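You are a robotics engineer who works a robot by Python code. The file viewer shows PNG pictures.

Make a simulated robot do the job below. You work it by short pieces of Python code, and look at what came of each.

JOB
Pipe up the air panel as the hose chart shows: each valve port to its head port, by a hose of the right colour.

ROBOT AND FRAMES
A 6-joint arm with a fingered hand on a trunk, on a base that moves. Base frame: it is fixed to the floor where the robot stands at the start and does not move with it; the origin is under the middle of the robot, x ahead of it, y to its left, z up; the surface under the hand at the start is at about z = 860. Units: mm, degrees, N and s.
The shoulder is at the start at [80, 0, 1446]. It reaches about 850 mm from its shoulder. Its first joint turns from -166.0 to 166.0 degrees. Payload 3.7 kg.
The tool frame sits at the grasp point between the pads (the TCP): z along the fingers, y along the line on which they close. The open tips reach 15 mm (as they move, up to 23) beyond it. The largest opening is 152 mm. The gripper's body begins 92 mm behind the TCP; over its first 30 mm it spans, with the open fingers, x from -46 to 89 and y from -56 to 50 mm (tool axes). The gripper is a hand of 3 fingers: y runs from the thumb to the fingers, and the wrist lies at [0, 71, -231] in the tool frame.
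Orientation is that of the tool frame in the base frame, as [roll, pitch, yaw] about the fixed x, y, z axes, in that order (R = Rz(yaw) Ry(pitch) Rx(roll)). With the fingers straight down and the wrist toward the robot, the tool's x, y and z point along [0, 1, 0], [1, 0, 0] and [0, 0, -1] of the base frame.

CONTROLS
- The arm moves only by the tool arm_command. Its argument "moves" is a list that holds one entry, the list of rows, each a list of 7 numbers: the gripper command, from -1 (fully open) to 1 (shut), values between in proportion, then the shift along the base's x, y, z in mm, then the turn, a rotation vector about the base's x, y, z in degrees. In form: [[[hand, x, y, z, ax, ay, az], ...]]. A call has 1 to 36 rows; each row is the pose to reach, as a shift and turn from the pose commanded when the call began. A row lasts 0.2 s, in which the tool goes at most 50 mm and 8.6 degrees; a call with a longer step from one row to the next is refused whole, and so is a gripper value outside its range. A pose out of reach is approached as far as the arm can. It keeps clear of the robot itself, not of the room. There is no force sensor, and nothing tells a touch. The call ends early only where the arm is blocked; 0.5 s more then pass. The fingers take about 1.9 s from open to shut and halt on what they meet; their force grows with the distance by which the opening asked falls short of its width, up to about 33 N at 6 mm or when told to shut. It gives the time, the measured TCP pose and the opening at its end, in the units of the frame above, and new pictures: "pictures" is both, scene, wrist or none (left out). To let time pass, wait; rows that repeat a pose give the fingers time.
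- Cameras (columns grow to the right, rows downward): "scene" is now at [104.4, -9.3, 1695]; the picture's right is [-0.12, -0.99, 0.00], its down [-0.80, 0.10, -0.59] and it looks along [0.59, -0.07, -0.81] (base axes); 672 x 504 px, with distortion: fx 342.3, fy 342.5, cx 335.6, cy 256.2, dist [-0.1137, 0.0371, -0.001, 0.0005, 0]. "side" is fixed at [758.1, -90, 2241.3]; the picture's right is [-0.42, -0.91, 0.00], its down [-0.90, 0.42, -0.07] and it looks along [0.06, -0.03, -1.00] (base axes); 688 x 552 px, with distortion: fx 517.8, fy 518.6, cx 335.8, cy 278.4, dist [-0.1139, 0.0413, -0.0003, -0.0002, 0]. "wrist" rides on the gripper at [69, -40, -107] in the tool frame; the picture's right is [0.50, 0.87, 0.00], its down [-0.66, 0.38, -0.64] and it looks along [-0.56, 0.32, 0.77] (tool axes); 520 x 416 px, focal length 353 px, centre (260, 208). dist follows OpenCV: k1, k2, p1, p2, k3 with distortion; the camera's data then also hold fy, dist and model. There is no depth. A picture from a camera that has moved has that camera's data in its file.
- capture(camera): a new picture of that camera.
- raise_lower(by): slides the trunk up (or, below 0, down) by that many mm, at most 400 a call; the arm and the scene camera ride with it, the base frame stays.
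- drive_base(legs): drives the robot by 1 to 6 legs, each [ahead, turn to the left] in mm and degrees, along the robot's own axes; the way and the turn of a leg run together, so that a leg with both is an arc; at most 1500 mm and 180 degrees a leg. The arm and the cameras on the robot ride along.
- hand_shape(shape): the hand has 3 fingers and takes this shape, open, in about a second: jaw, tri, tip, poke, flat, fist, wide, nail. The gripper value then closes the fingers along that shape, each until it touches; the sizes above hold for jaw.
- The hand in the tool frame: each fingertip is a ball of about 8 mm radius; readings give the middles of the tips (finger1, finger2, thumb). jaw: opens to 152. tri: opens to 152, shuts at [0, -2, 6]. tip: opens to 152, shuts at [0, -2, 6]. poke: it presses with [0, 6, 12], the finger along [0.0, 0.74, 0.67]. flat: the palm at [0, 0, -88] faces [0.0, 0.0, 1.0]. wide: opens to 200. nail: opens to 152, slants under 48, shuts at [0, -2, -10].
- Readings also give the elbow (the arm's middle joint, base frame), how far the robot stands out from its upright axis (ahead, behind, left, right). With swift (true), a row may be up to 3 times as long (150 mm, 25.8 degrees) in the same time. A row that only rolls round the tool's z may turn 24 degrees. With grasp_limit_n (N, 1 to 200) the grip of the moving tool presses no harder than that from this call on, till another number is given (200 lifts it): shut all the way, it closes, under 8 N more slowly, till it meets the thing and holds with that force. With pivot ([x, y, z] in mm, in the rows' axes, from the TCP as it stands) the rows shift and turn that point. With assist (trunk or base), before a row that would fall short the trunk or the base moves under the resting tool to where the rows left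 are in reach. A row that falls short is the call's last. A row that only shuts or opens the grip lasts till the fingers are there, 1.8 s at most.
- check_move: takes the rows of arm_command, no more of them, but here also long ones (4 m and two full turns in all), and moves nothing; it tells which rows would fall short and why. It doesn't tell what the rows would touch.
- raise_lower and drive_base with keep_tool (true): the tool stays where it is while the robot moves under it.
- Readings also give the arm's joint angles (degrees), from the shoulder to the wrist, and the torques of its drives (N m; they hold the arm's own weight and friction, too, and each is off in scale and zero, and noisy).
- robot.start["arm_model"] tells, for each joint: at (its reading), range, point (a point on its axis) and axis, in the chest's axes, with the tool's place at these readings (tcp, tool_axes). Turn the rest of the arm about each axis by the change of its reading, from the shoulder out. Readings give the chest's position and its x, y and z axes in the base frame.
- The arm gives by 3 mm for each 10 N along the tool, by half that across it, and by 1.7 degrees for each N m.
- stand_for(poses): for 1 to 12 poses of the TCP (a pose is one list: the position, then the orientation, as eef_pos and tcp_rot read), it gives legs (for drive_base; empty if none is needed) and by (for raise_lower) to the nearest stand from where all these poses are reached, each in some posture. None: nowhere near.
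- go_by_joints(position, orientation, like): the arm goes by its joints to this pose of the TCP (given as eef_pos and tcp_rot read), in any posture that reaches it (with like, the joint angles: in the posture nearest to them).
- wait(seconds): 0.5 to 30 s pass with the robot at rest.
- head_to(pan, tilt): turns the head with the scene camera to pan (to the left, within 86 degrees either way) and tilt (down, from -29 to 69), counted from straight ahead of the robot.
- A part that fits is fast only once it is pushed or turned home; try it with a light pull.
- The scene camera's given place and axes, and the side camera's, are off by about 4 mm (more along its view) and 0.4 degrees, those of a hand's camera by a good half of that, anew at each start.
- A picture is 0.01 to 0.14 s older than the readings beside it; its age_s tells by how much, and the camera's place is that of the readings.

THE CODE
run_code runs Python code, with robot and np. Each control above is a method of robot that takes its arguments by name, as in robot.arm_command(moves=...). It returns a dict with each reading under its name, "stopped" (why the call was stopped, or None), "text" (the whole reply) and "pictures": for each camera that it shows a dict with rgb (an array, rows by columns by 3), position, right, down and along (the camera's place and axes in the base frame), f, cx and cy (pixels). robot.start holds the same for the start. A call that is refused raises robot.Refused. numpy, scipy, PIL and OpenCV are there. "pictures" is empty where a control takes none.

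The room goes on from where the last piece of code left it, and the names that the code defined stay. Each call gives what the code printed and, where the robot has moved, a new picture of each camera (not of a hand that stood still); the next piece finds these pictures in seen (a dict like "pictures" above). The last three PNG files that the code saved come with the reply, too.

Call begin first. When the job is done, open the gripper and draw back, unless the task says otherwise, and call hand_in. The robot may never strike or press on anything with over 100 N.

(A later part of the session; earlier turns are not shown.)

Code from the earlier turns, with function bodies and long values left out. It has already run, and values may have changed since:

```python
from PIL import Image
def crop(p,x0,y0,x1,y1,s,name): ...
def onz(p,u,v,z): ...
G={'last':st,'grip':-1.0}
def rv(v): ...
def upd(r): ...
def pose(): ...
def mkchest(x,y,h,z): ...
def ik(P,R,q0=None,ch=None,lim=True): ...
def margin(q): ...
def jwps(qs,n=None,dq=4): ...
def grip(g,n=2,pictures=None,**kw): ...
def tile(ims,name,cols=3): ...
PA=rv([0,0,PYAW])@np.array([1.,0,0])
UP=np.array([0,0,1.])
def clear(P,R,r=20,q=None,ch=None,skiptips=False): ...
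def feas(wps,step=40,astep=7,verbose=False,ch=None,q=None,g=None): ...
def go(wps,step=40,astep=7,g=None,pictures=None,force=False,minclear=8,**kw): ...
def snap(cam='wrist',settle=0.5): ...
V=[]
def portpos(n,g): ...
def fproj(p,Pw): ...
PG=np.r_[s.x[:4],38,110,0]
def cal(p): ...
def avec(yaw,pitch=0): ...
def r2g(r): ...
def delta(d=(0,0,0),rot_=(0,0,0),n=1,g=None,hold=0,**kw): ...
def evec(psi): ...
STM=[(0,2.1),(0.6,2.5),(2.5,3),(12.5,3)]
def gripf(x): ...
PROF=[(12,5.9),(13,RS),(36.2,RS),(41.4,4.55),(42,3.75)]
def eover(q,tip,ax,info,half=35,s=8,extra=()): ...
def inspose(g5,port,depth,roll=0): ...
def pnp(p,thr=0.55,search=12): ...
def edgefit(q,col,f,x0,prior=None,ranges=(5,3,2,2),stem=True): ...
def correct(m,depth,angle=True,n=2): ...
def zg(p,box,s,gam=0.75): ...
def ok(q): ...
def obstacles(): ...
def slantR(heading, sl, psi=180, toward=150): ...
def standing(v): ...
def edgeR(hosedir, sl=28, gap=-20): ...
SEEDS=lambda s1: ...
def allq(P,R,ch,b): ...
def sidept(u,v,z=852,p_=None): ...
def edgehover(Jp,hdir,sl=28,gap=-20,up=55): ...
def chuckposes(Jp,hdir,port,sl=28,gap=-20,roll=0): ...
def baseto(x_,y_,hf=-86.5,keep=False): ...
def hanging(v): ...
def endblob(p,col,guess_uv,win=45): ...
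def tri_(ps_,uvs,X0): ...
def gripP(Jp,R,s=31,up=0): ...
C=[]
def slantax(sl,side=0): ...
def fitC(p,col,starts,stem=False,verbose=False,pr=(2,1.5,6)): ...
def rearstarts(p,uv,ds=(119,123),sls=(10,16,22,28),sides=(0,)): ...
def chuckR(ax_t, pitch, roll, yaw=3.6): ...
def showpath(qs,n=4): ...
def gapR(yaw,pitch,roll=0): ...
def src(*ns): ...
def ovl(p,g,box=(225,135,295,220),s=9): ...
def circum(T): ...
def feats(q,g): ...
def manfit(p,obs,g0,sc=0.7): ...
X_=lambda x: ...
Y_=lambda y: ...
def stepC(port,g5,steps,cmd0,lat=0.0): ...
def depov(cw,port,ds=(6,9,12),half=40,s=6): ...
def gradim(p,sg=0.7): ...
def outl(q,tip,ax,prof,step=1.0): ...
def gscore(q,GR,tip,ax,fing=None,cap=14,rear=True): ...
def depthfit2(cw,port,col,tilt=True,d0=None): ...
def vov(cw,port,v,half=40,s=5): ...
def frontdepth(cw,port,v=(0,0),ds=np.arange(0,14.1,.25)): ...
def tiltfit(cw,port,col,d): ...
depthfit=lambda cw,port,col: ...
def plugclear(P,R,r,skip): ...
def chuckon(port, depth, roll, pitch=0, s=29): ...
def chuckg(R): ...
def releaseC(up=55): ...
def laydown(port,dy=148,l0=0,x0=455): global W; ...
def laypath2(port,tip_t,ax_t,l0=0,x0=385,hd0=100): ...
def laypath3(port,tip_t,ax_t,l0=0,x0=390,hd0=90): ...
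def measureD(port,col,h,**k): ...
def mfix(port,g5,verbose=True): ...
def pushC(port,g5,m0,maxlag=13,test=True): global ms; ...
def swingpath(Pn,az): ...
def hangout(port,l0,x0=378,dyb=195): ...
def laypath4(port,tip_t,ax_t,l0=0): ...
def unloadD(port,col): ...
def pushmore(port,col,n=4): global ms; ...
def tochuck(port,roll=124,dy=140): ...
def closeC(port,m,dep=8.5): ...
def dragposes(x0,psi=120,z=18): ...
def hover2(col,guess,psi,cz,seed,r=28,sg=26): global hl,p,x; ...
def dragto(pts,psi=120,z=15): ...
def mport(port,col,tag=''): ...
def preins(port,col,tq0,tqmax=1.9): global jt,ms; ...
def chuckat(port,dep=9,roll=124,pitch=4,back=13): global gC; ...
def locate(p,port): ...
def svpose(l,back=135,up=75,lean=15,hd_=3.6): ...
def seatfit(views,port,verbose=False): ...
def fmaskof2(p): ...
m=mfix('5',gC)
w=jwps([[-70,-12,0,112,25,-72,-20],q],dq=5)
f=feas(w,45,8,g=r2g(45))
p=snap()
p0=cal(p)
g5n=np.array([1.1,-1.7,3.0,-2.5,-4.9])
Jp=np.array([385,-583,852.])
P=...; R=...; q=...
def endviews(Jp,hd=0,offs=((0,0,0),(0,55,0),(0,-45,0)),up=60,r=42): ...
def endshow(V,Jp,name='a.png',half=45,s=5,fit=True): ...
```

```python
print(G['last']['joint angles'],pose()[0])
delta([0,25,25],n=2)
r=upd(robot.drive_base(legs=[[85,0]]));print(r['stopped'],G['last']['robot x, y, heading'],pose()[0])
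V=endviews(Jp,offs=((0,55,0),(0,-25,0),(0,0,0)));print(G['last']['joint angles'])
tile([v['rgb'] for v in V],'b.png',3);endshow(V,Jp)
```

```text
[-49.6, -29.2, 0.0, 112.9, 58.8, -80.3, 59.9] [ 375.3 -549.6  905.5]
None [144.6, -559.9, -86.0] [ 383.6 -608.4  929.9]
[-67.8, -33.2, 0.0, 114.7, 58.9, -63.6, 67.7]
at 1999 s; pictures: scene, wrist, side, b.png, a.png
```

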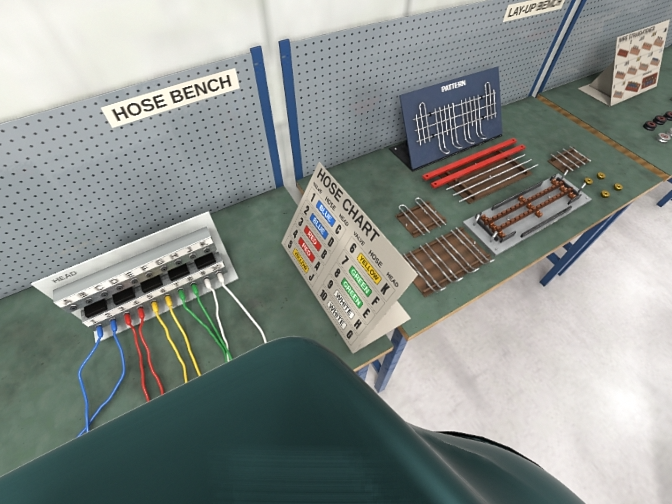

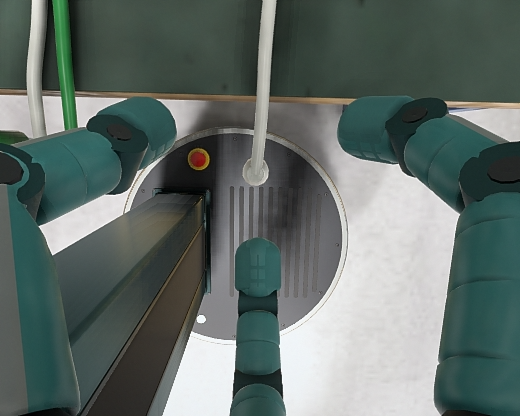

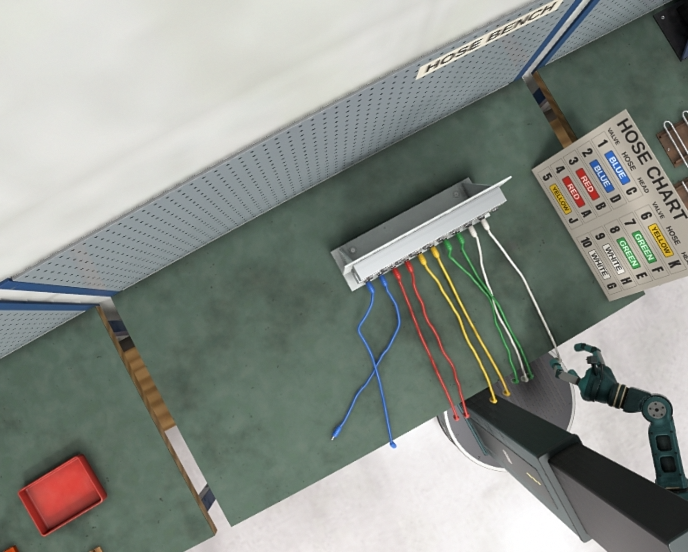

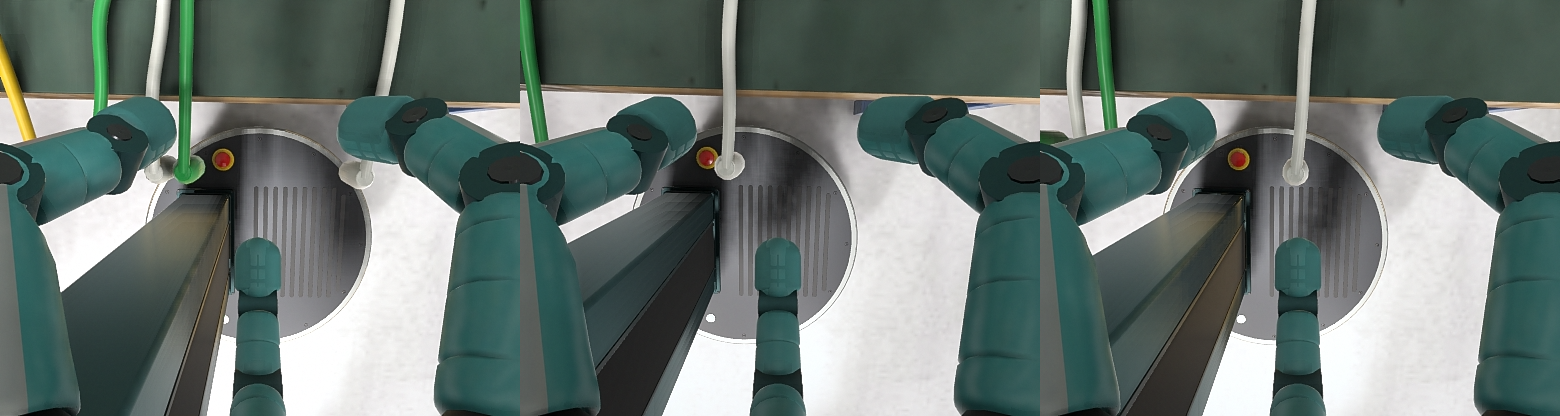

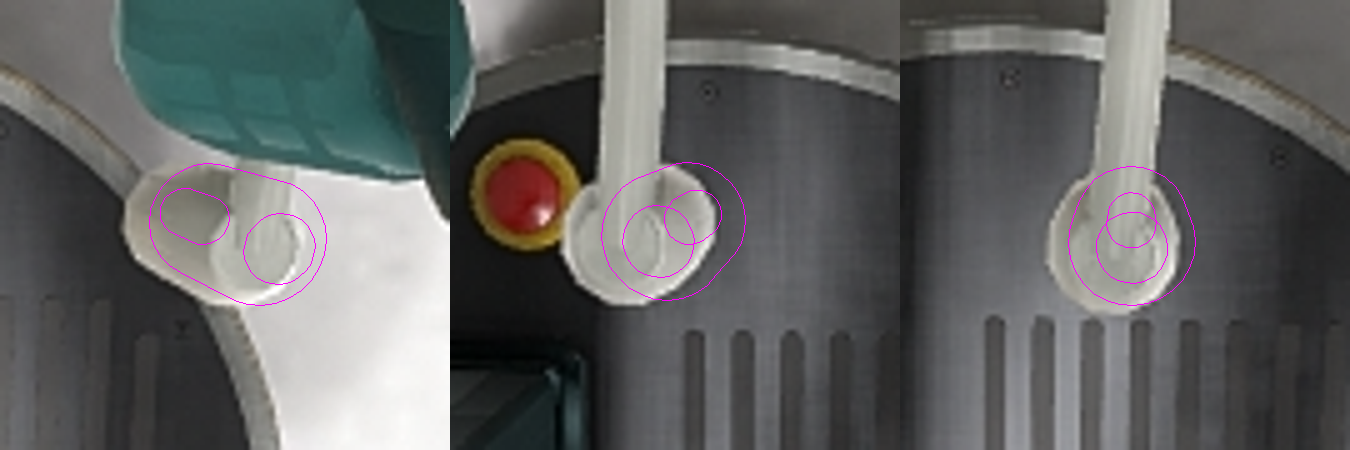

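```python
def endfit(V,col,Jp,it=2):
    Jp=np.array(Jp,float)
    for i in range(it):
        uvs=[]
        for v in V:
            v['held']=False
            x_,inf=edgefit(v,col,hanging,Jp,prior=lambda x:[(x[2]-Jp[2])/0.5],stem=False,ranges=(6,4,2,2) if i==0 else (3,2,2))
            uvs.append(fproj(v,(x_-[0,0,14])[None])[0]);print(x_.round(1),inf['n'],inf['N'],round(inf['rms'],2),end=' | ')
        X,res=tri_(V,uvs,Jp-[0,0,14]);Jp=X+[0,0,14];print('->',Jp.round(1),res.round(1))
    endshow(V,Jp);return Jp
Jp=endfit(V,'white',[378,-590,852])
```

```text
[ 382.4 -580.4  882.5] 97 152 0.53 | [ 380.4 -590.7  869.9] 81 152 0.25 | [ 375.3 -589.5  852. ] 59 150 0.26 | -> [ 378.2 -589.   854.1] [ 0.1  3.3  0.5  1.4 -0.5 -4.7]
[ 378.9 -588.3  854.1] 76 143 0.27 | [ 380.5 -590.8  870.7] 83 152 0.23 | [ 377.7 -589.3  854.2] 61 148 0.3 | -> [ 378.4 -588.8  852.8] [ 0.2  0.7  0.5  0.9 -0.7 -1.6]
at 1999 s; pictures: a.png
```

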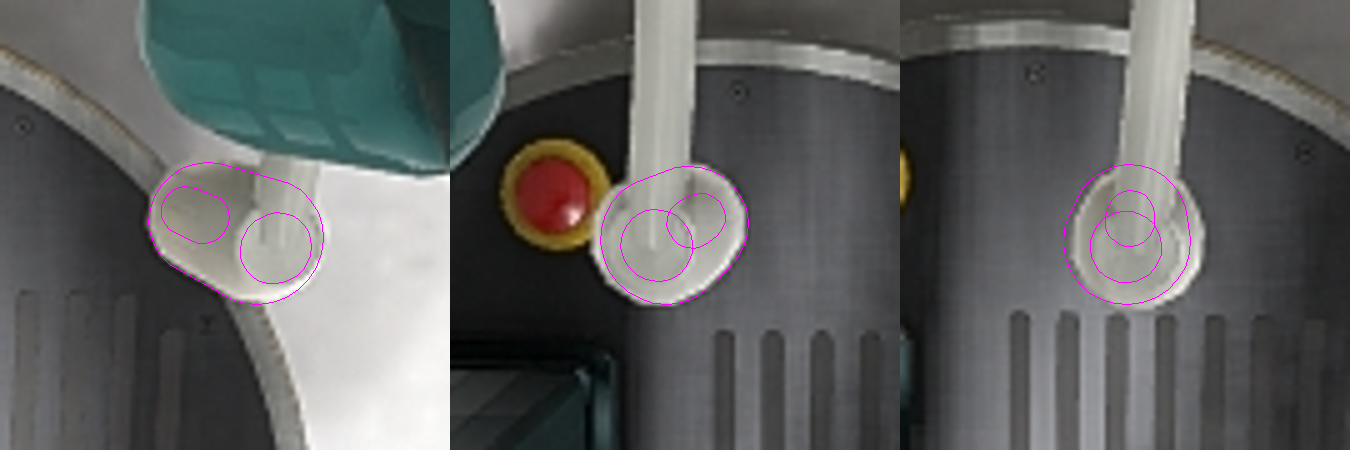

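```python
def pickC(Jp,hd=0,ro=25,s=29.5):
    global C
    R=edgeR(hd,28,-25);C=[]
    go([(gripP(Jp,R,s,35),R)],g=r2g(ro),minclear=0);grip(r2g(ro),2,grasp_limit_n=200)
    go([(gripP(Jp,R,s,0),R)],step=10,minclear=0);C.append(snap(settle=0.5))
    for f_ in (5,10,18):
        grip(1,3,grasp_limit_n=f_);C.append(snap(settle=0));print(f_,C[-1]['tips'].round(1).tolist(),G['last']['grip_width'])
    tile([zg(c_,(190,110,330,250),4) for c_ in C],'a.png',2)
pickC(np.array([378.4,-589.2,853]))
```

```text
5 [[12.8, 8.4, 5.6], [-11.7, 5.5, 6.1], [0.0, -11.4, 6.1]] 9.2
10 [[12.4, 7.2, 6.0], [-11.7, 5.5, 6.1], [0.0, -11.1, 5.2]] 10.2
18 [[11.8, 6.5, 5.1], [-9.9, 6.0, 5.0], [-0.6, -10.9, 4.9]] 10.3
at 2005 s; pictures: scene, wrist, side, a.png
```

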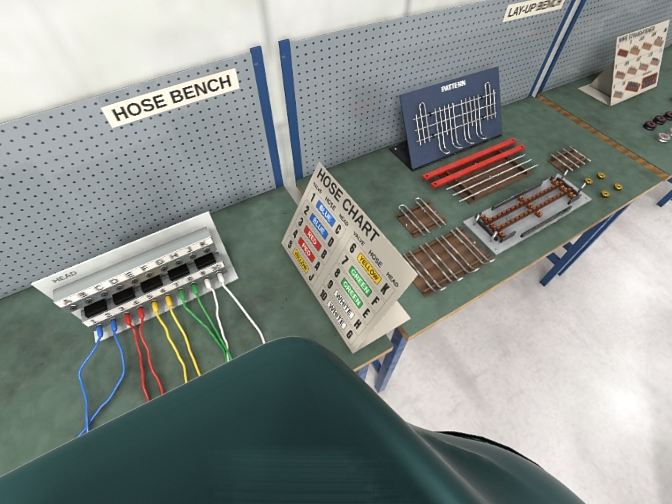

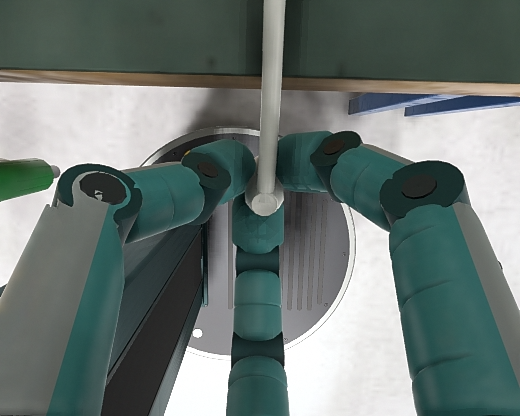

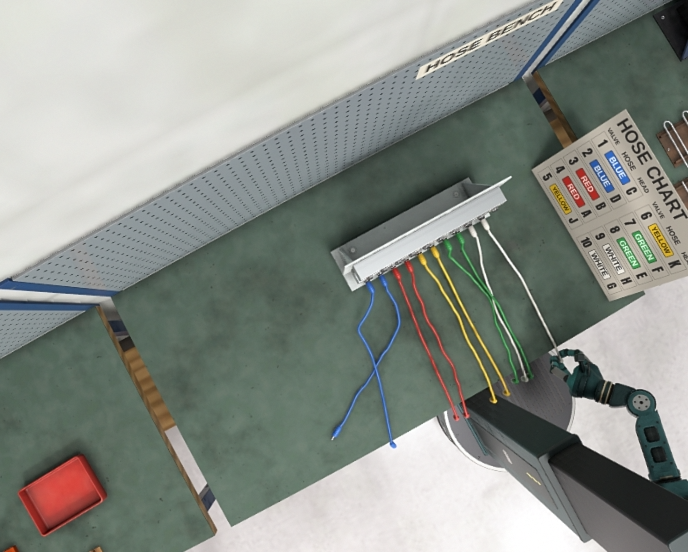

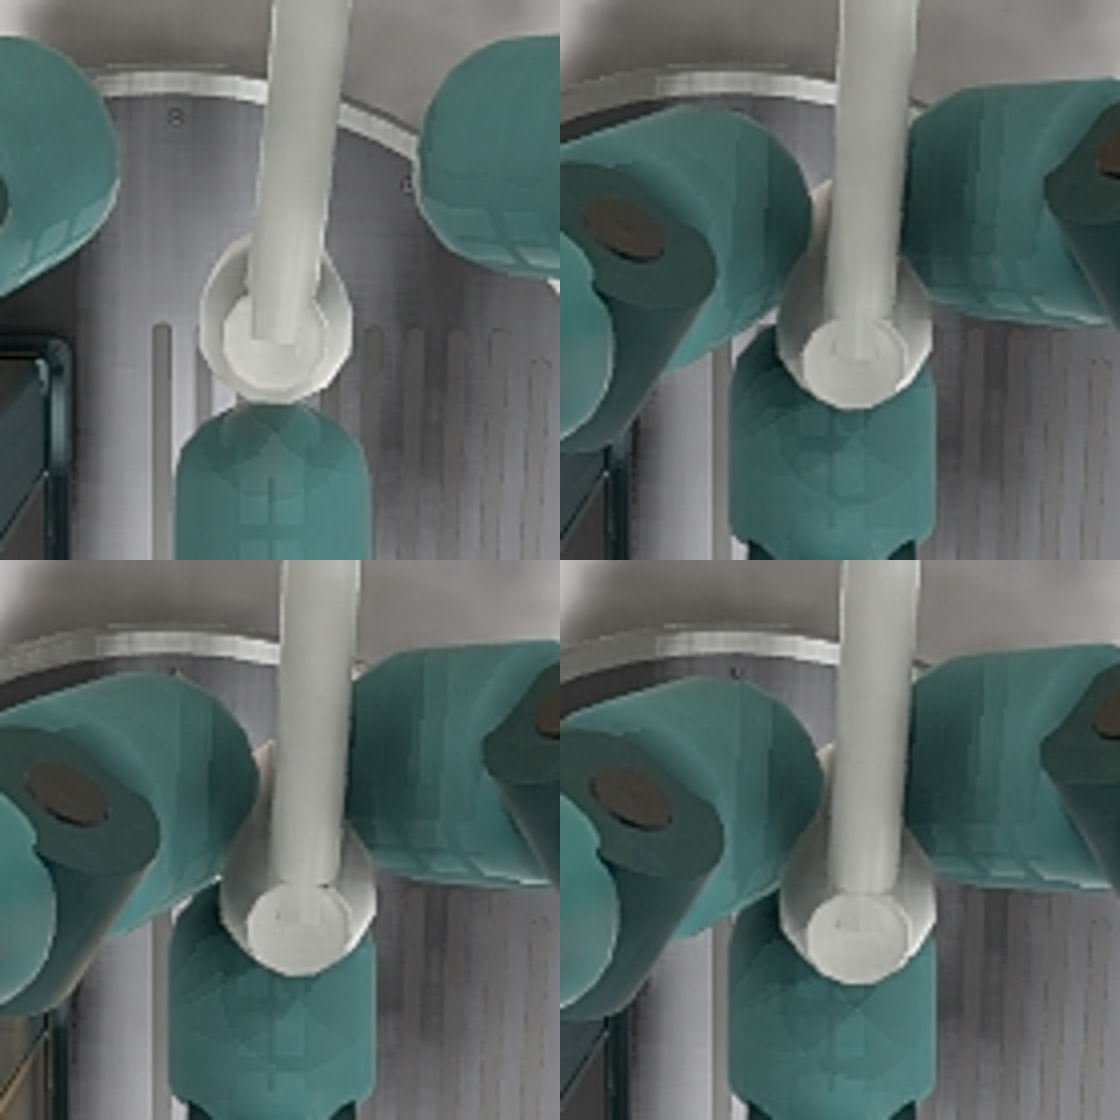

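```python
def vrear(v): return portpos(v,PG)-PA*29.5
def showC(w,v,g5=g5n,every=1):
    tip_t,ax_t=gripf(g5);q=np.array(G['last']['joint angles'],float)
    for i,(P,R) in enumerate(w):
        q,e=ik(P,R,q)
        if i%every and i!=len(w)-1: continue
        rear=P+R@(tip_t-ax_t*42);print(rear.round(),'z',R[:,2].round(2),'gap',(R@evec(-30)).round(2),'dist',round(np.linalg.norm(rear-vrear(v))),q.round(),round(e,1),clear(P,R,12,q))
print(G['last']['joint angles']);showC([pose()],'10')
P,R=inspose(g5n,'G',-90,70);qt,e=ik(P+[0,-20,30],R,[-100,10,0,80,7,-53,5]);print(qt,e)
P0,R0=pose();q1,e=ik(P0+[45,0,90],R0);print(q1)
showC(jwps([q1,qt],dq=7),'10')
```

```text
[-68.9, -29.4, 0.0, 98.7, 65.0, -56.9, 56.1]
[ 376. -591.  854.] z [ 0.47  0.04 -0.88] gap [0.88 0.08 0.47] dist 415 [-68. -29.   0.  99.  65. -57.  56.] 0.0 (23.9, 'table', 'f1tip')
[-109.79    6.02    0.     92.32   -6.33  -49.56   21.68] 0.000991773682340101
[-73.82 -26.82   0.   117.93  53.76 -63.91  80.39]
[ 390. -590.  876.] z [ 0.47  0.05 -0.88] gap [0.88 0.08 0.47] dist 399 [-70. -29.   0. 104.  62. -59.  62.] 0.0 (10.7, 'table', 'f1tip')
[ 402. -590.  898.] z [ 0.47  0.05 -0.88] gap [0.88 0.09 0.47] dist 385 [-71. -28.   0. 108.  59. -60.  68.] 0.0 (19.2, 'table', 'f1tip')
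[ 413. -590.  921.] z [ 0.47  0.05 -0.88] gap [0.88 0.08 0.47] dist 374 [-73. -27.   0. 113.  57. -62.  74.] 0.0 (34.5, 'table', 'f2tip')
[ 421. -591.  944.] z [ 0.47  0.04 -0.88] gap [0.88 0.08 0.47] dist 366 [-74. -27.   0. 118.  54. -64.  80.] 0.0 (56.2, 'table', 'f2tip')
[ 451. -602.  939.] z [ 0.54 -0.06 -0.84] gap [0.82 0.26 0.51] dist 338 [-78. -23.   0. 115.  47. -62.  74.] 0.0 (51.4, 'table', 'f2tip')
[ 483. -609.  940.] z [ 0.62 -0.14 -0.77] gap [0.74 0.45 0.51] dist 309 [-82. -20.   0. 112.  40. -61.  67.] 0.0 (53.7, 'table', 'f2tip')
[ 516. -608.  947.] z [ 0.71 -0.19 -0.68] gap [0.63 0.62 0.47] dist 277 [-86. -16.   0. 109.  34. -59.  61.] 0.0 (62.5, 'table', 'f2tip')
[ 549. -600.  959.] z [ 0.79 -0.21 -0.58] gap [0.5  0.77 0.4 ] dist 244 [-90. -12.   0. 107.  27. -58.  54.] 0.0 (76.8, 'table', 'thtip')
[ 581. -585.  975.] z [ 0.87 -0.19 -0.46] gap [0.36 0.89 0.3 ] dist 213 [-94.  -9.   0. 104.  20. -56.  48.] 0.0 (92.6, 'table', 'th')
[ 611. -562.  994.] z [ 0.93 -0.14 -0.34] gap [0.21 0.96 0.16] dist 188 [-98.  -5.   0. 101.  14. -54.  41.] 0.0 (102.2, 'table', 'th')
[ 637. -531. 1015.] z [ 0.97 -0.07 -0.23] gap [0.07 1.   0.01] dist 174 [-102.   -1.    0.   98.    7.  -53.   35.] 0.0 (115.3, 'table', 'th')
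[ 658. -494. 1038.] z [ 0.99  0.04 -0.12] gap [-0.06  0.98 -0.16] dist 177 [-106.    2.    0.   95.    0.  -51.   28.] 0.0 (126.9, 'headfit', 'f1tip')
[ 673. -452. 1062.] z [ 0.99  0.15 -0.03] gap [-0.15  0.93 -0.34] dist 198 [-110.    6.    0.   92.   -6.  -50.   22.] 0.0 (111.0, 'headfit', 'thtip')
at 2005 s; pictures: none, as the robot has not moved
```

```python
go([(P0+[5,0,35],R0)],step=20,minclear=5)
w=jwps([q1,qt],dq=5);n=len(w)
k=int(n*0.62);go(w[:k],step=25,astep=6,minclear=10);print(pose()[0],G['last']['fingertips'])
```

```text
[ 559.7 -601.5  955.7] [[13.3, 7.2, 4.1], [-9.9, 6.0, 5.0], [-0.6, -10.9, 4.9]]
at 2009 s; pictures: scene, wrist, side
```

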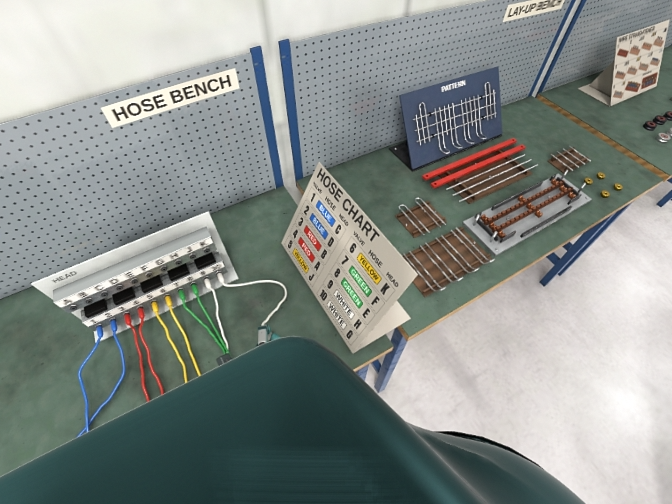

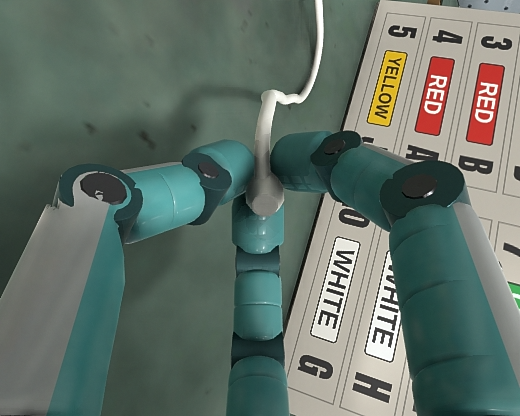

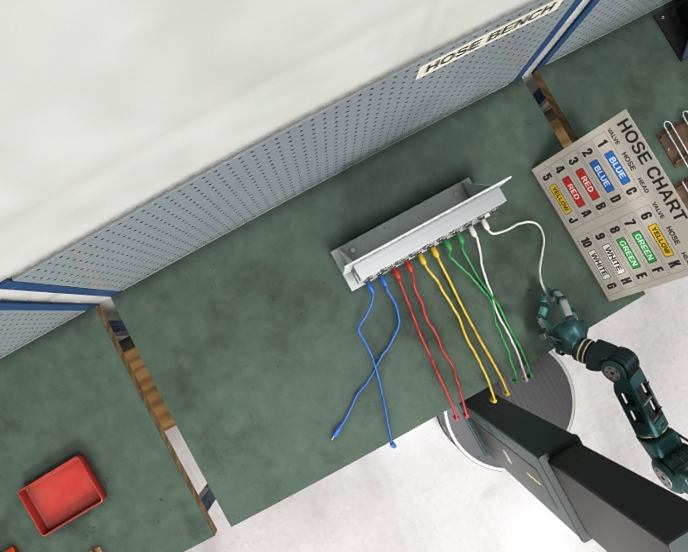

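```python
def zgR(z,gap):
    z=np.array(z,float);z/=np.linalg.norm(z);g_=np.array(gap,float);g_-=z*(g_@z);g_/=np.linalg.norm(g_)
    e_=evec(-30);return np.array([z,g_,np.cross(z,g_)]).T@np.array([[0,0,1.],e_,np.cross([0,0,1.],e_)])
def swingpath(v,rear0,ts,phi1=42,ch1=372,side=35,az1=None,hd0=None):
    V_=vrear(v);d0=rear0-V_;ch0=np.linalg.norm(d0);phi0=np.degrees(np.arcsin(d0[2]/ch0));az0=np.degrees(np.arctan2(-d0[1],-d0[0]))
    az1=az0 if az1 is None else az1;W=[]
    for t in ts:
        ph=phi0+(phi1-phi0)*t;az=az0+(az1-az0)*t;c_=ch0+(ch1-ch0)*min(1,t*2.5)
        dirn=lambda a_,dn:avec(a_)*np.cos(np.radians(dn))-UP*np.sin(np.radians(dn))
        rear=V_-dirn(az,ph)*c_;h=dirn(az,ph+18*min(1,t*2.5))
        s_=np.clip((t-0.1)/0.9,0,1);z=dirn(az*(1-s_)+3.5*s_,62*(1-s_));z=rv(np.cross(z,np.cross(z,np.cross(UP,z)))*0)@z
        lf=np.cross(UP,avec(az));z=z-lf*np.tan(np.radians(side*np.sin(np.pi*s_)));R=zgR(z,h)
        W.append((rear-R@[0,0,-9.],R))
    return W
W=swingpath('10',np.array([381,-591,889.]),np.linspace(0,1,11))
showC(W,'10')
```

```text
[ 384. -590.  890.] z [ 0.47  0.06 -0.88] gap [0.88 0.11 0.47] dist 404 [-68. -30.   0. 108.  61. -63.  63.] 0.0 (22.5, 'table', 'f1tip')
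[ 391. -589.  923.] z [ 0.47  0.06 -0.88] gap [0.88 0.11 0.47] dist 395 [-70. -31.   0. 115.  57. -66.  71.] 0.0 (46.3, 'table', 'f1tip')
[ 400. -587.  955.] z [ 0.58 -0.14 -0.8 ] gap [0.79 0.33 0.52] dist 387 [-91. -34.   0. 123.  37. -50.  80.] 0.0 (70.3, 'table', 'f2tip')
[ 412. -585.  984.] z [ 0.66 -0.31 -0.69] gap [0.66 0.68 0.33] dist 379 [-111.  -30.    0.  129.    7.  -61.   92.] 0.0 (100.6, 'table', 'thtip')
[ 426. -583. 1011.] z [ 0.7  -0.43 -0.57] gap [ 0.46  0.88 -0.1 ] dist 371 [-123.  -21.    0.  130.  -11.  -88.   83.] 0.0 (125.6, 'table', 'th')
[ 434. -582. 1039.] z [ 0.74 -0.49 -0.46] gap [ 0.33  0.86 -0.38] dist 371 [-128.  -15.    0.  129.  -22. -104.   73.] 13.8 (146.7, 'table', 'th')
[ 444. -581. 1067.] z [ 0.79 -0.49 -0.38] gap [ 0.2   0.78 -0.59] dist 371 [-128.  -12.    0.  129.  -32. -114.   59.] 34.1 (170.3, 'table', 'th')
[ 457. -580. 1094.] z [ 0.85 -0.43 -0.3 ] gap [ 0.05  0.64 -0.76] dist 371 [-128.  -11.    0.  129.  -43. -115.   41.] 38.9 (183.5, 'table', 'cam')
[ 472. -579. 1120.] z [ 0.93 -0.31 -0.22] gap [-0.06  0.44 -0.9 ] dist 371 [-128.  -12.    0.  131.  -54. -115.   21.] 50.6 (189.9, 'table', 'cam')
[ 489. -577. 1144.] z [ 0.98 -0.14 -0.12] gap [-0.09  0.21 -0.97] dist 370 [-128.  -15.    0.  132.  -62. -103.    6.] 36.5 (195.6, 'table', 'cam')
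[ 509. -575. 1168.] z [1.   0.06 0.  ] gap [-0.    0.04 -1.  ] dist 370 [-125.  -20.    0.  133.  -64.  -82.   -2.] 0.0 (201.4, 'table', 'cam')
at 2009 s; pictures: none, as the robot has not moved
```

```python
def simW(W,ch,q0,v=None,g5=g5n):
    q=np.array(q0,float);tip_t,ax_t=gripf(g5)
    for P,R in W:
        q,e=ik(P,R,q,ch);rear=P+R@(tip_t-ax_t*42)
        print(rear.round(),'z',R[:,2].round(2),'gap',(R@evec(-30)).round(2),'d',round(np.linalg.norm(rear-vrear(v))) if v else '',q.round(),round(e,1),clear(P,R,12,q,ch))
W=swingpath('10',np.array([381,-591,889.]),np.linspace(0.5,1,6),side=28,az1=10,phi1=40)
simW([pose()]+W,mkchest(138,-460,-86,1472),G['last']['joint angles'],'10')
```

```text
[ 554. -597.  961.] z [ 0.8  -0.21 -0.56] gap [0.48 0.79 0.39] d 239 [-68.  -8.   0. 103.  38. -70.  32.] 0.0 (79.1, 'table', 'thtip')
[ 433. -590. 1033.] z [ 0.79 -0.37 -0.49] gap [ 0.24  0.92 -0.31] d 371 [-88. -26.   0. 136.  -4. -89.  32.] 0.0 (143.4, 'table', 'th')
[ 442. -591. 1060.] z [ 0.84 -0.37 -0.4 ] gap [ 0.08  0.82 -0.57] d 371 [-97. -24.   0. 137. -19. -93.  25.] 0.0 (164.8, 'table', 'th')
[ 454. -591. 1086.] z [ 0.89 -0.32 -0.31] gap [-0.04  0.64 -0.77] d 371 [-101.  -24.    0.  138.  -32.  -93.   13.] 0.0 (180.9, 'table', 'cam')
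[ 468. -591. 1111.] z [ 0.95 -0.22 -0.22] gap [-0.11  0.42 -0.9 ] d 371 [-101.  -25.    0.  138.  -40.  -85.    0.] 0.0 (184.5, 'table', 'cam')
[ 484. -591. 1135.] z [ 0.99 -0.09 -0.12] gap [-0.09  0.22 -0.97] d 371 [-95. -27.   0. 137. -43. -69. -11.] 0.0 (188.1, 'table', 'cam')
[ 502. -589. 1158.] z [1.   0.06 0.  ] gap [-0.    0.07 -1.  ] d 370 [-84. -27.   0. 135. -38. -49. -24.] 0.0 (192.4, 'table', 'cam')
at 2009 s; pictures: none, as the robot has not moved
```

```python
r=upd(robot.drive_base(legs=[[-100,0]],keep_tool=True));print(r['stopped'],G['last']['robot x, y, heading'],pose()[0])
go(W[:1],step=25,astep=5);a1=snap()
go(W[1:3],step=25,astep=5);a2=snap()
tile([a1['rgb'],a2['rgb']],'a.png',2);print(G['last']['fingertips'])
```

```text
None [139.8, -455.8, -85.9] [ 560.1 -603.   956.2]
[[13.3, 7.2, 4.1], [-9.9, 6.0, 5.0], [-0.6, -10.9, 4.9]]
at 2018 s; pictures: scene, wrist, side, a.png
```

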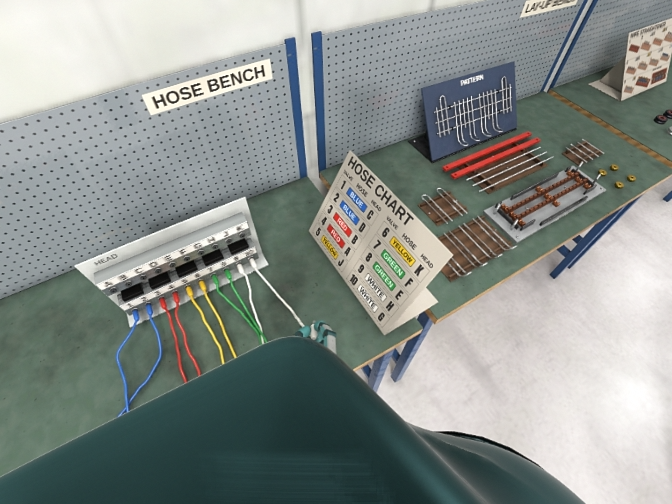

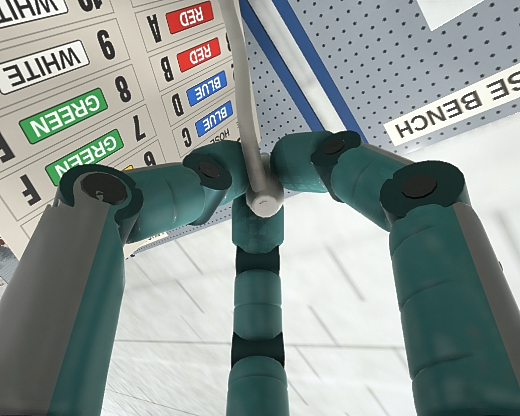

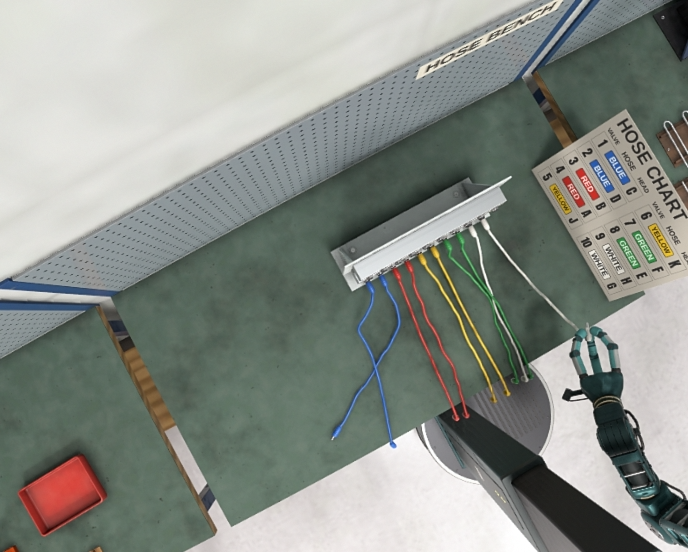

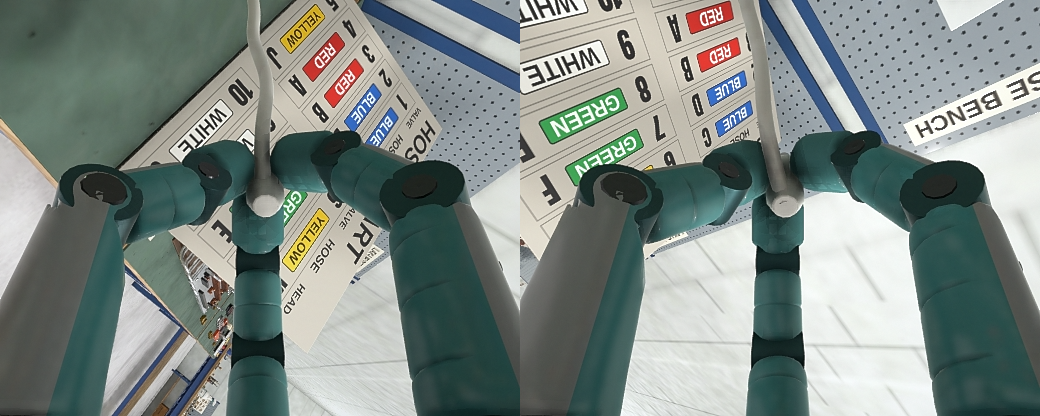

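```python
go(W[3:],step=25,astep=5);a1=snap();s1=snap('side',0)
P,R=pose();go([(np.array([600,-545,1150.]),R)],step=20);a2=snap()
tile([a1['rgb'],a2['rgb']],'a.png',2);print(G['last']['fingertips'],G['last']['joint angles'])
```

```text
[[13.3, 7.2, 4.1], [-9.9, 6.0, 5.0], [-0.3, -9.3, 4.9]] [-95.0, -11.0, 0.0, 122.4, -45.0, -58.1, -17.8]
at 2023 s; pictures: scene, wrist, side, a.png
```

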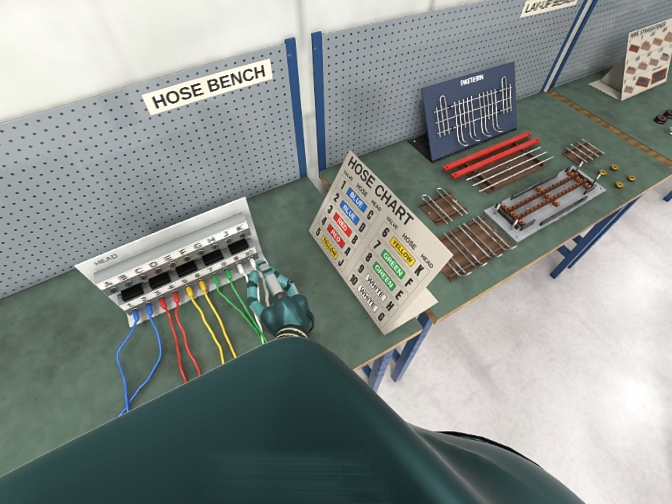

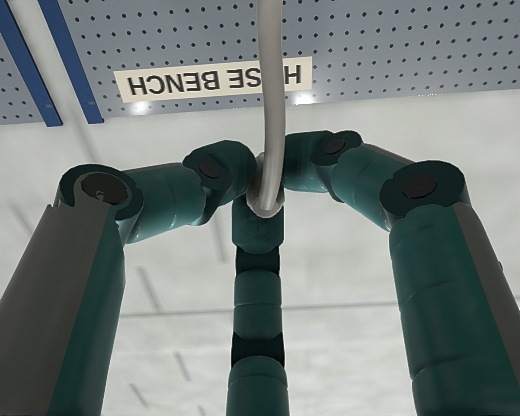

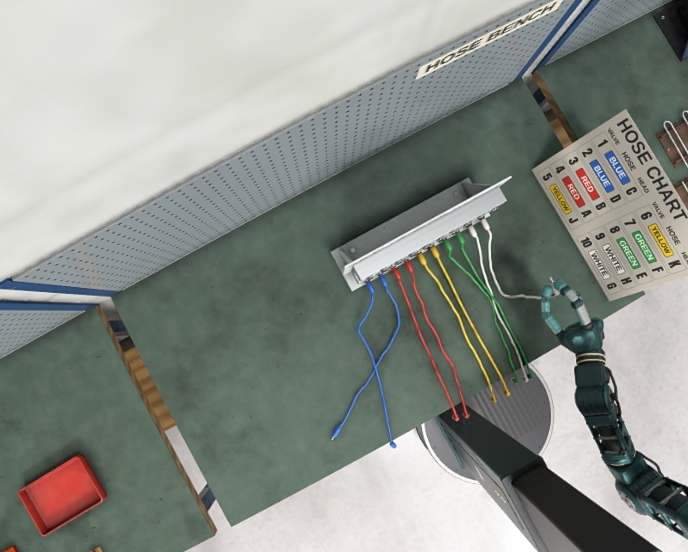

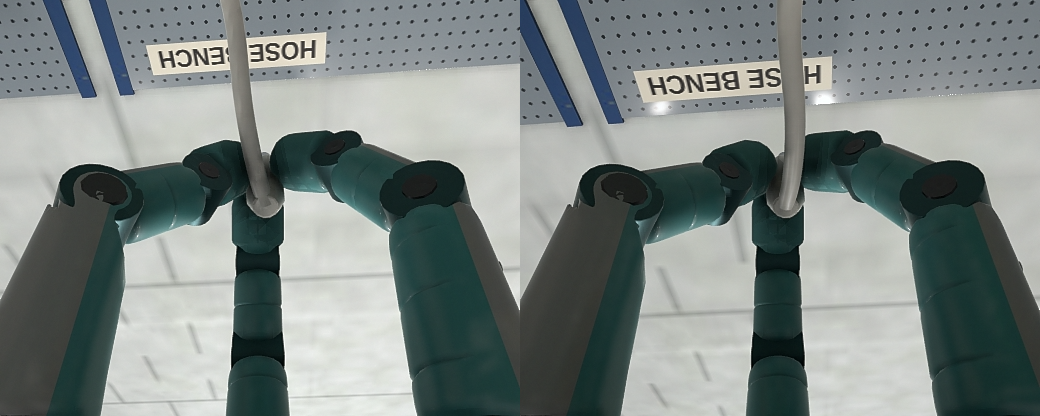

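```python
G['off']=np.zeros(3);print(G['last']['robot x, y, heading'])
Pa,Ra=inspose(g5n,'G',-95,35);Pb,Rb=inspose(g5n,'G',-60,60)
Wp=[(Pa+[0,-25,60],Ra),(Pb,Rb)];print(feas(Wp,20,5))
go(Wp,step=20,astep=5);p=snap()
Image.fromarray(zg(p,(200,100,320,230),8)).save('a.png');print(p['tips'],pnp(p)[1:])
```

```text
[139.8, -456.0, -85.9]
{'margin': 27.0, 'err': 0.0, 'maxjump': 4.8, 'q': array([-97.82,   8.78,   0.  ,  83.11,  -3.29, -44.47,   4.64]), 'clear': (77.9, 'headfit', 'f2tip')}
[[13.3  7.2  4.1]
 [-9.9  6.   5. ]
 [-0.3 -9.3  4.9]] (['F', 'G', 'K'], array([-0.81,  0.95,  0.73,  0.  , -0.02, -0.01]), 0.009351129650328366)
at 2026 s; pictures: scene, wrist, side, a.png
```

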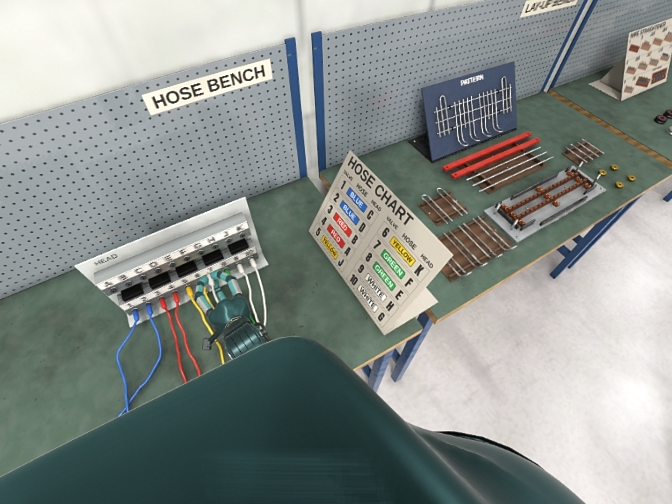

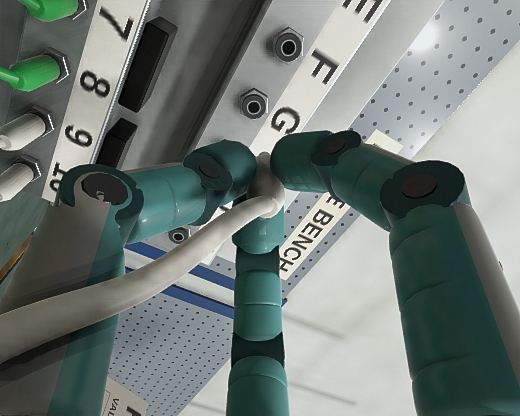

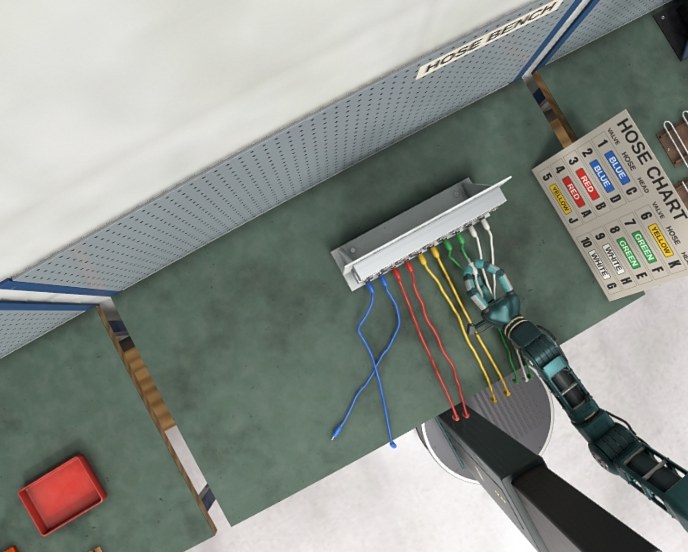

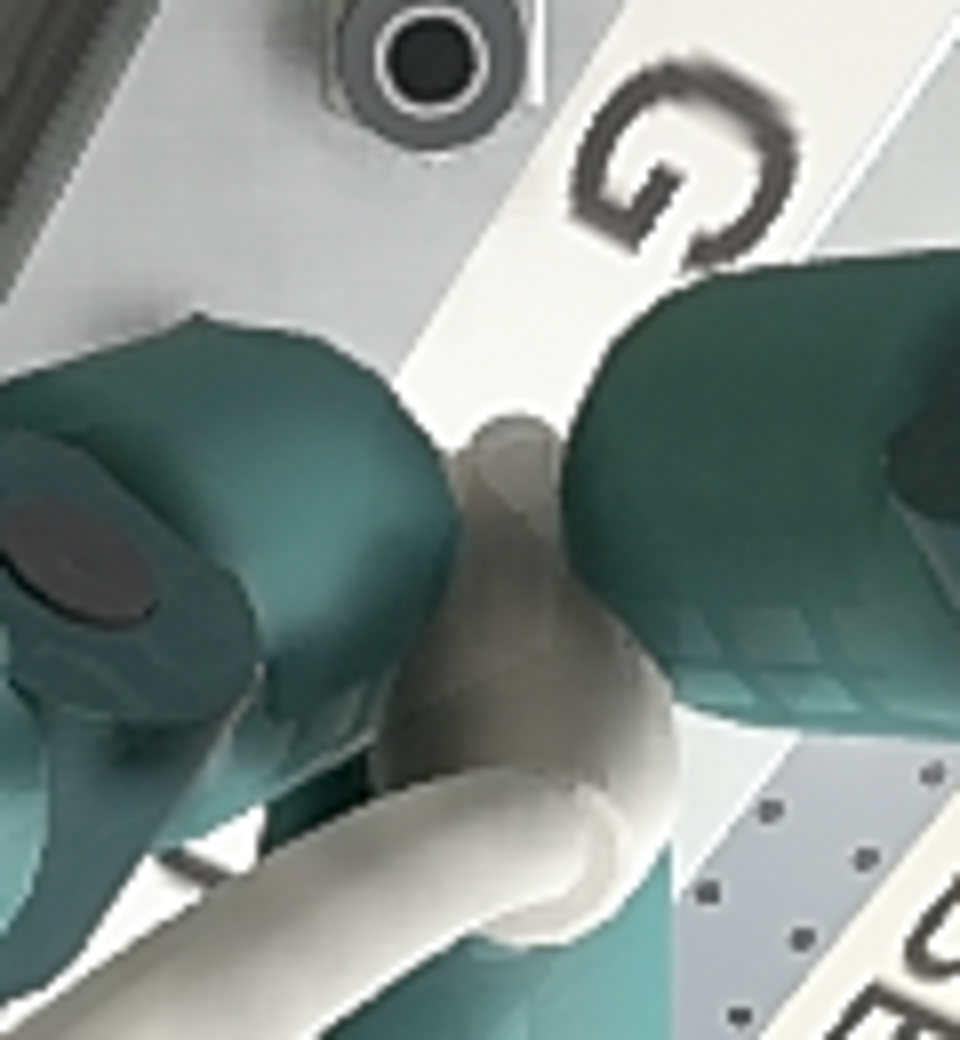

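```python
def zo(x,y=None,box=(200,100),s=8): return x/s+box[0]-0.5
def zy(y,box=(200,100),s=8): return y/s+box[1]-0.5
obs=dict(wl=(zo(368),.4),wr=(zo(680),.4),rb=(zy(946),.5),st=(zy(445),1.0),tt=(zy(412),.3),tx=(zo(514),.4))
g5=manfit(p,obs,g5n);print(g5)
Image.fromarray(ovl(p,g5,(225,135,305,225),10)).save('a.png')
```

```text
cc [1.9  2.75 4.61] res [ 1.2 -0.9  0.2 -1.   0.3  0.2  0.1  2.  -0.1] tip (array([-0.45,  2.67, 29.87]), array([-0.09,  0.05,  0.99])) sd [0.44 0.31 0.84] [0.4 0.5]
[ 2.21  1.1   0.03 -3.   -5.1 ]
at 2026 s; pictures: a.png
```

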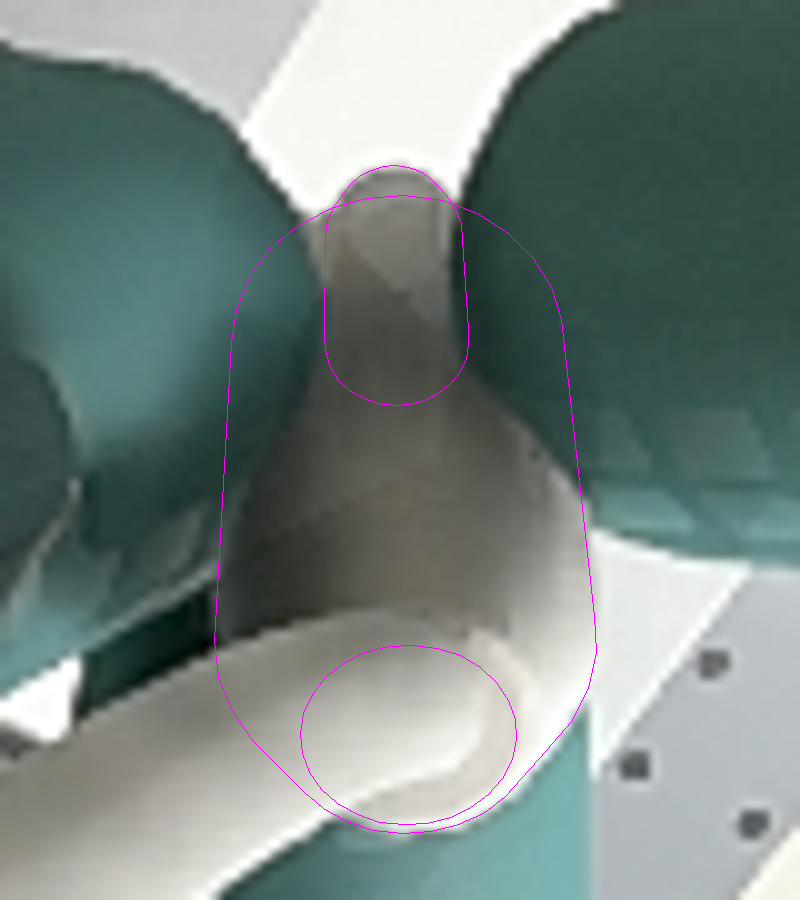

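```python
def approachC(port,g5,roll,depths=(-15,-7,-2.5)):
    global m
    P,R=inspose(g5,port,-28,roll);go([(P-G['off'],R)],step=12,astep=4,minclear=5)
    m=mfix(port,g5);ims=[m['im']]
    for d in depths:
        correct(m,d,angle=False);m=mfix(port,g5);ims.append(m['im'])
    tile(ims,'a.png',2);return m
G['off']=np.array([-0.8,0.95,0.7]);m=approachC('G',g5,60)
```

```text
d,l,u [-27.2  -0.3  -1.4] ang [-0.3  0.2] ['F', 'G'] off [-1.  -0.1  0.4  0.   0.  -0. ] tq [-0.28, 9.65, 0.89, 4.51]
d,l,u [-14.8   0.9   0.2] ang [-0.2  0.2] ['F', 'G'] off [-1.3  0.5  1.4 -0.1 -0.  -0. ] tq [-0.83, 10.14, 0.85, 3.98]
d,l,u [-7.4 -0.2 -0.3] ang [-0.3  0.1] ['F', 'G'] off [-0.1  0.7  1.5 -0.2 -0.  -0. ] tq [-0.86, 10.99, 1.21, 4.17]
d,l,u [-1.7  0.2  0.8] ang [-0.2  0.2] ['F'] off [-0.7 -0.7  1.1 -0.   0.  -0. ] tq [-1.22, 10.94, 0.81, 4.04]
at 2032 s; pictures: scene, wrist, side, a.png
```

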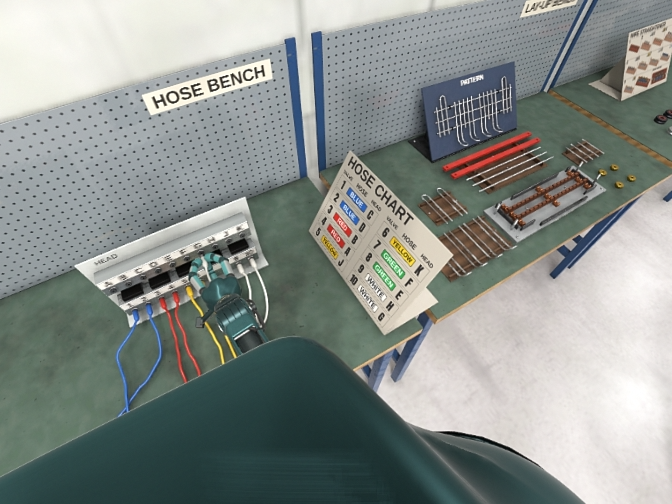

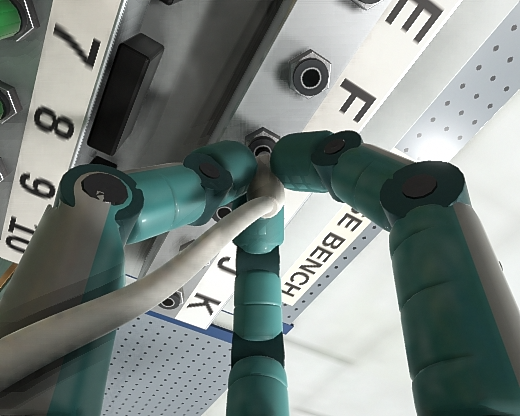

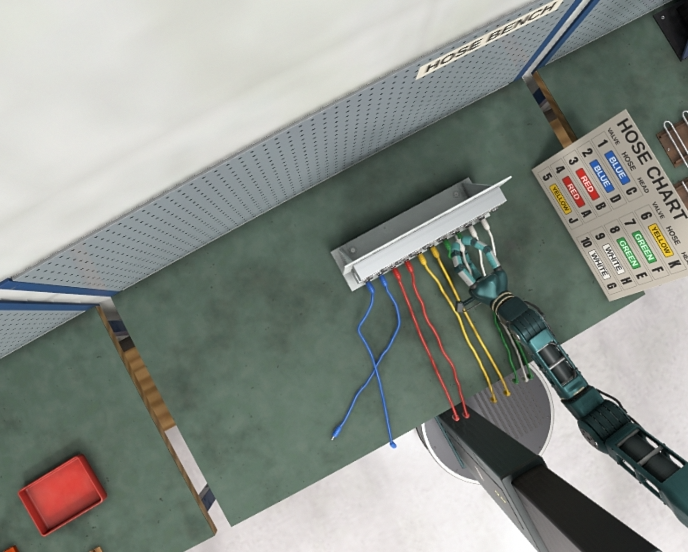

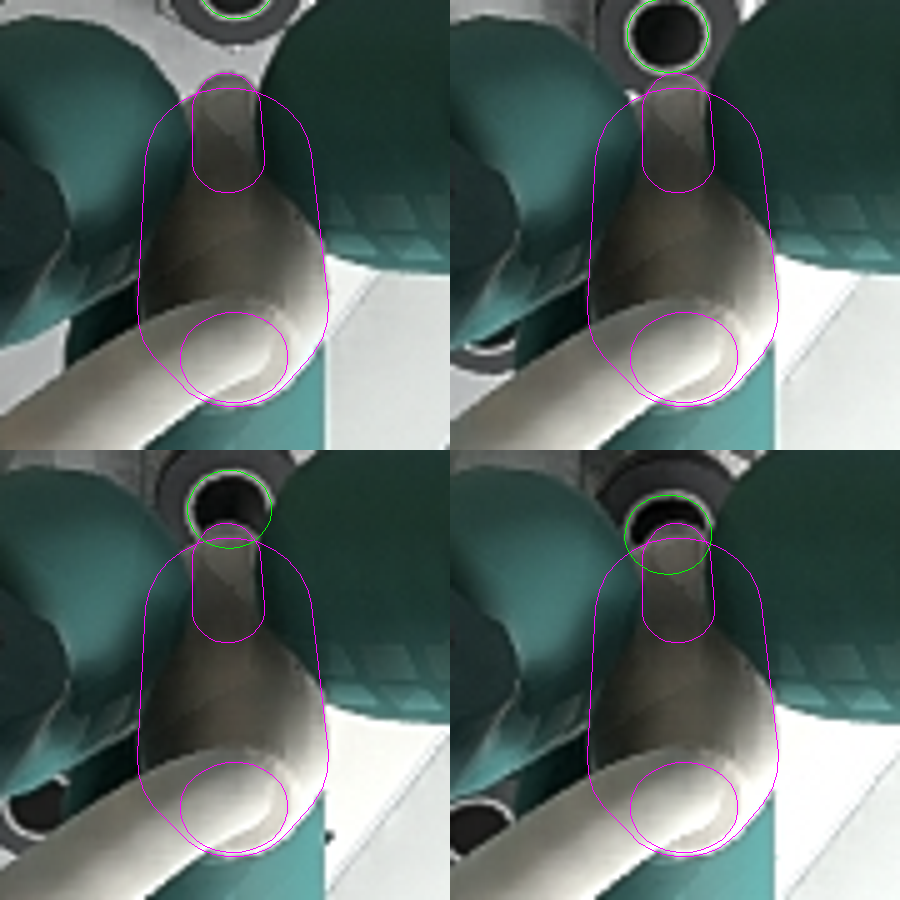

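```python
correct(m,-1.5,angle=False);m=mfix('G',g5);ms=[m]
ms+=stepC('G',g5,[2.5,2.5],m['e'][0]);m=ms[-1]
tile([k['im'] for k in ms],'a.png',3)
```

```text
d,l,u [-3.1  0.5 -0.8] ang [-0.4  0.2] ['F'] off [-0.7  0.6  1.5  0.  -0.   0. ] tq [-0.6, 10.88, 1.26, 4.0]
cmd -0.6 d,l,u [ 0.4 -0.3 -0.2] ang [-0.3  0.2] 2 tq [-0.61, 11.34, 1.17, 3.95, -0.09, 1.32, 0.29] tips [4.1 5.  4.9]
cmd 1.9 d,l,u [ 2.9 -0.3 -0.4] ang [-0.3  0.1] 2 tq [-1.18, 10.8, 1.27, 3.92, 0.07, 1.25, 0.23] tips [4.1 5.  4.9]
at 2035 s; pictures: scene, wrist, side, a.png
```

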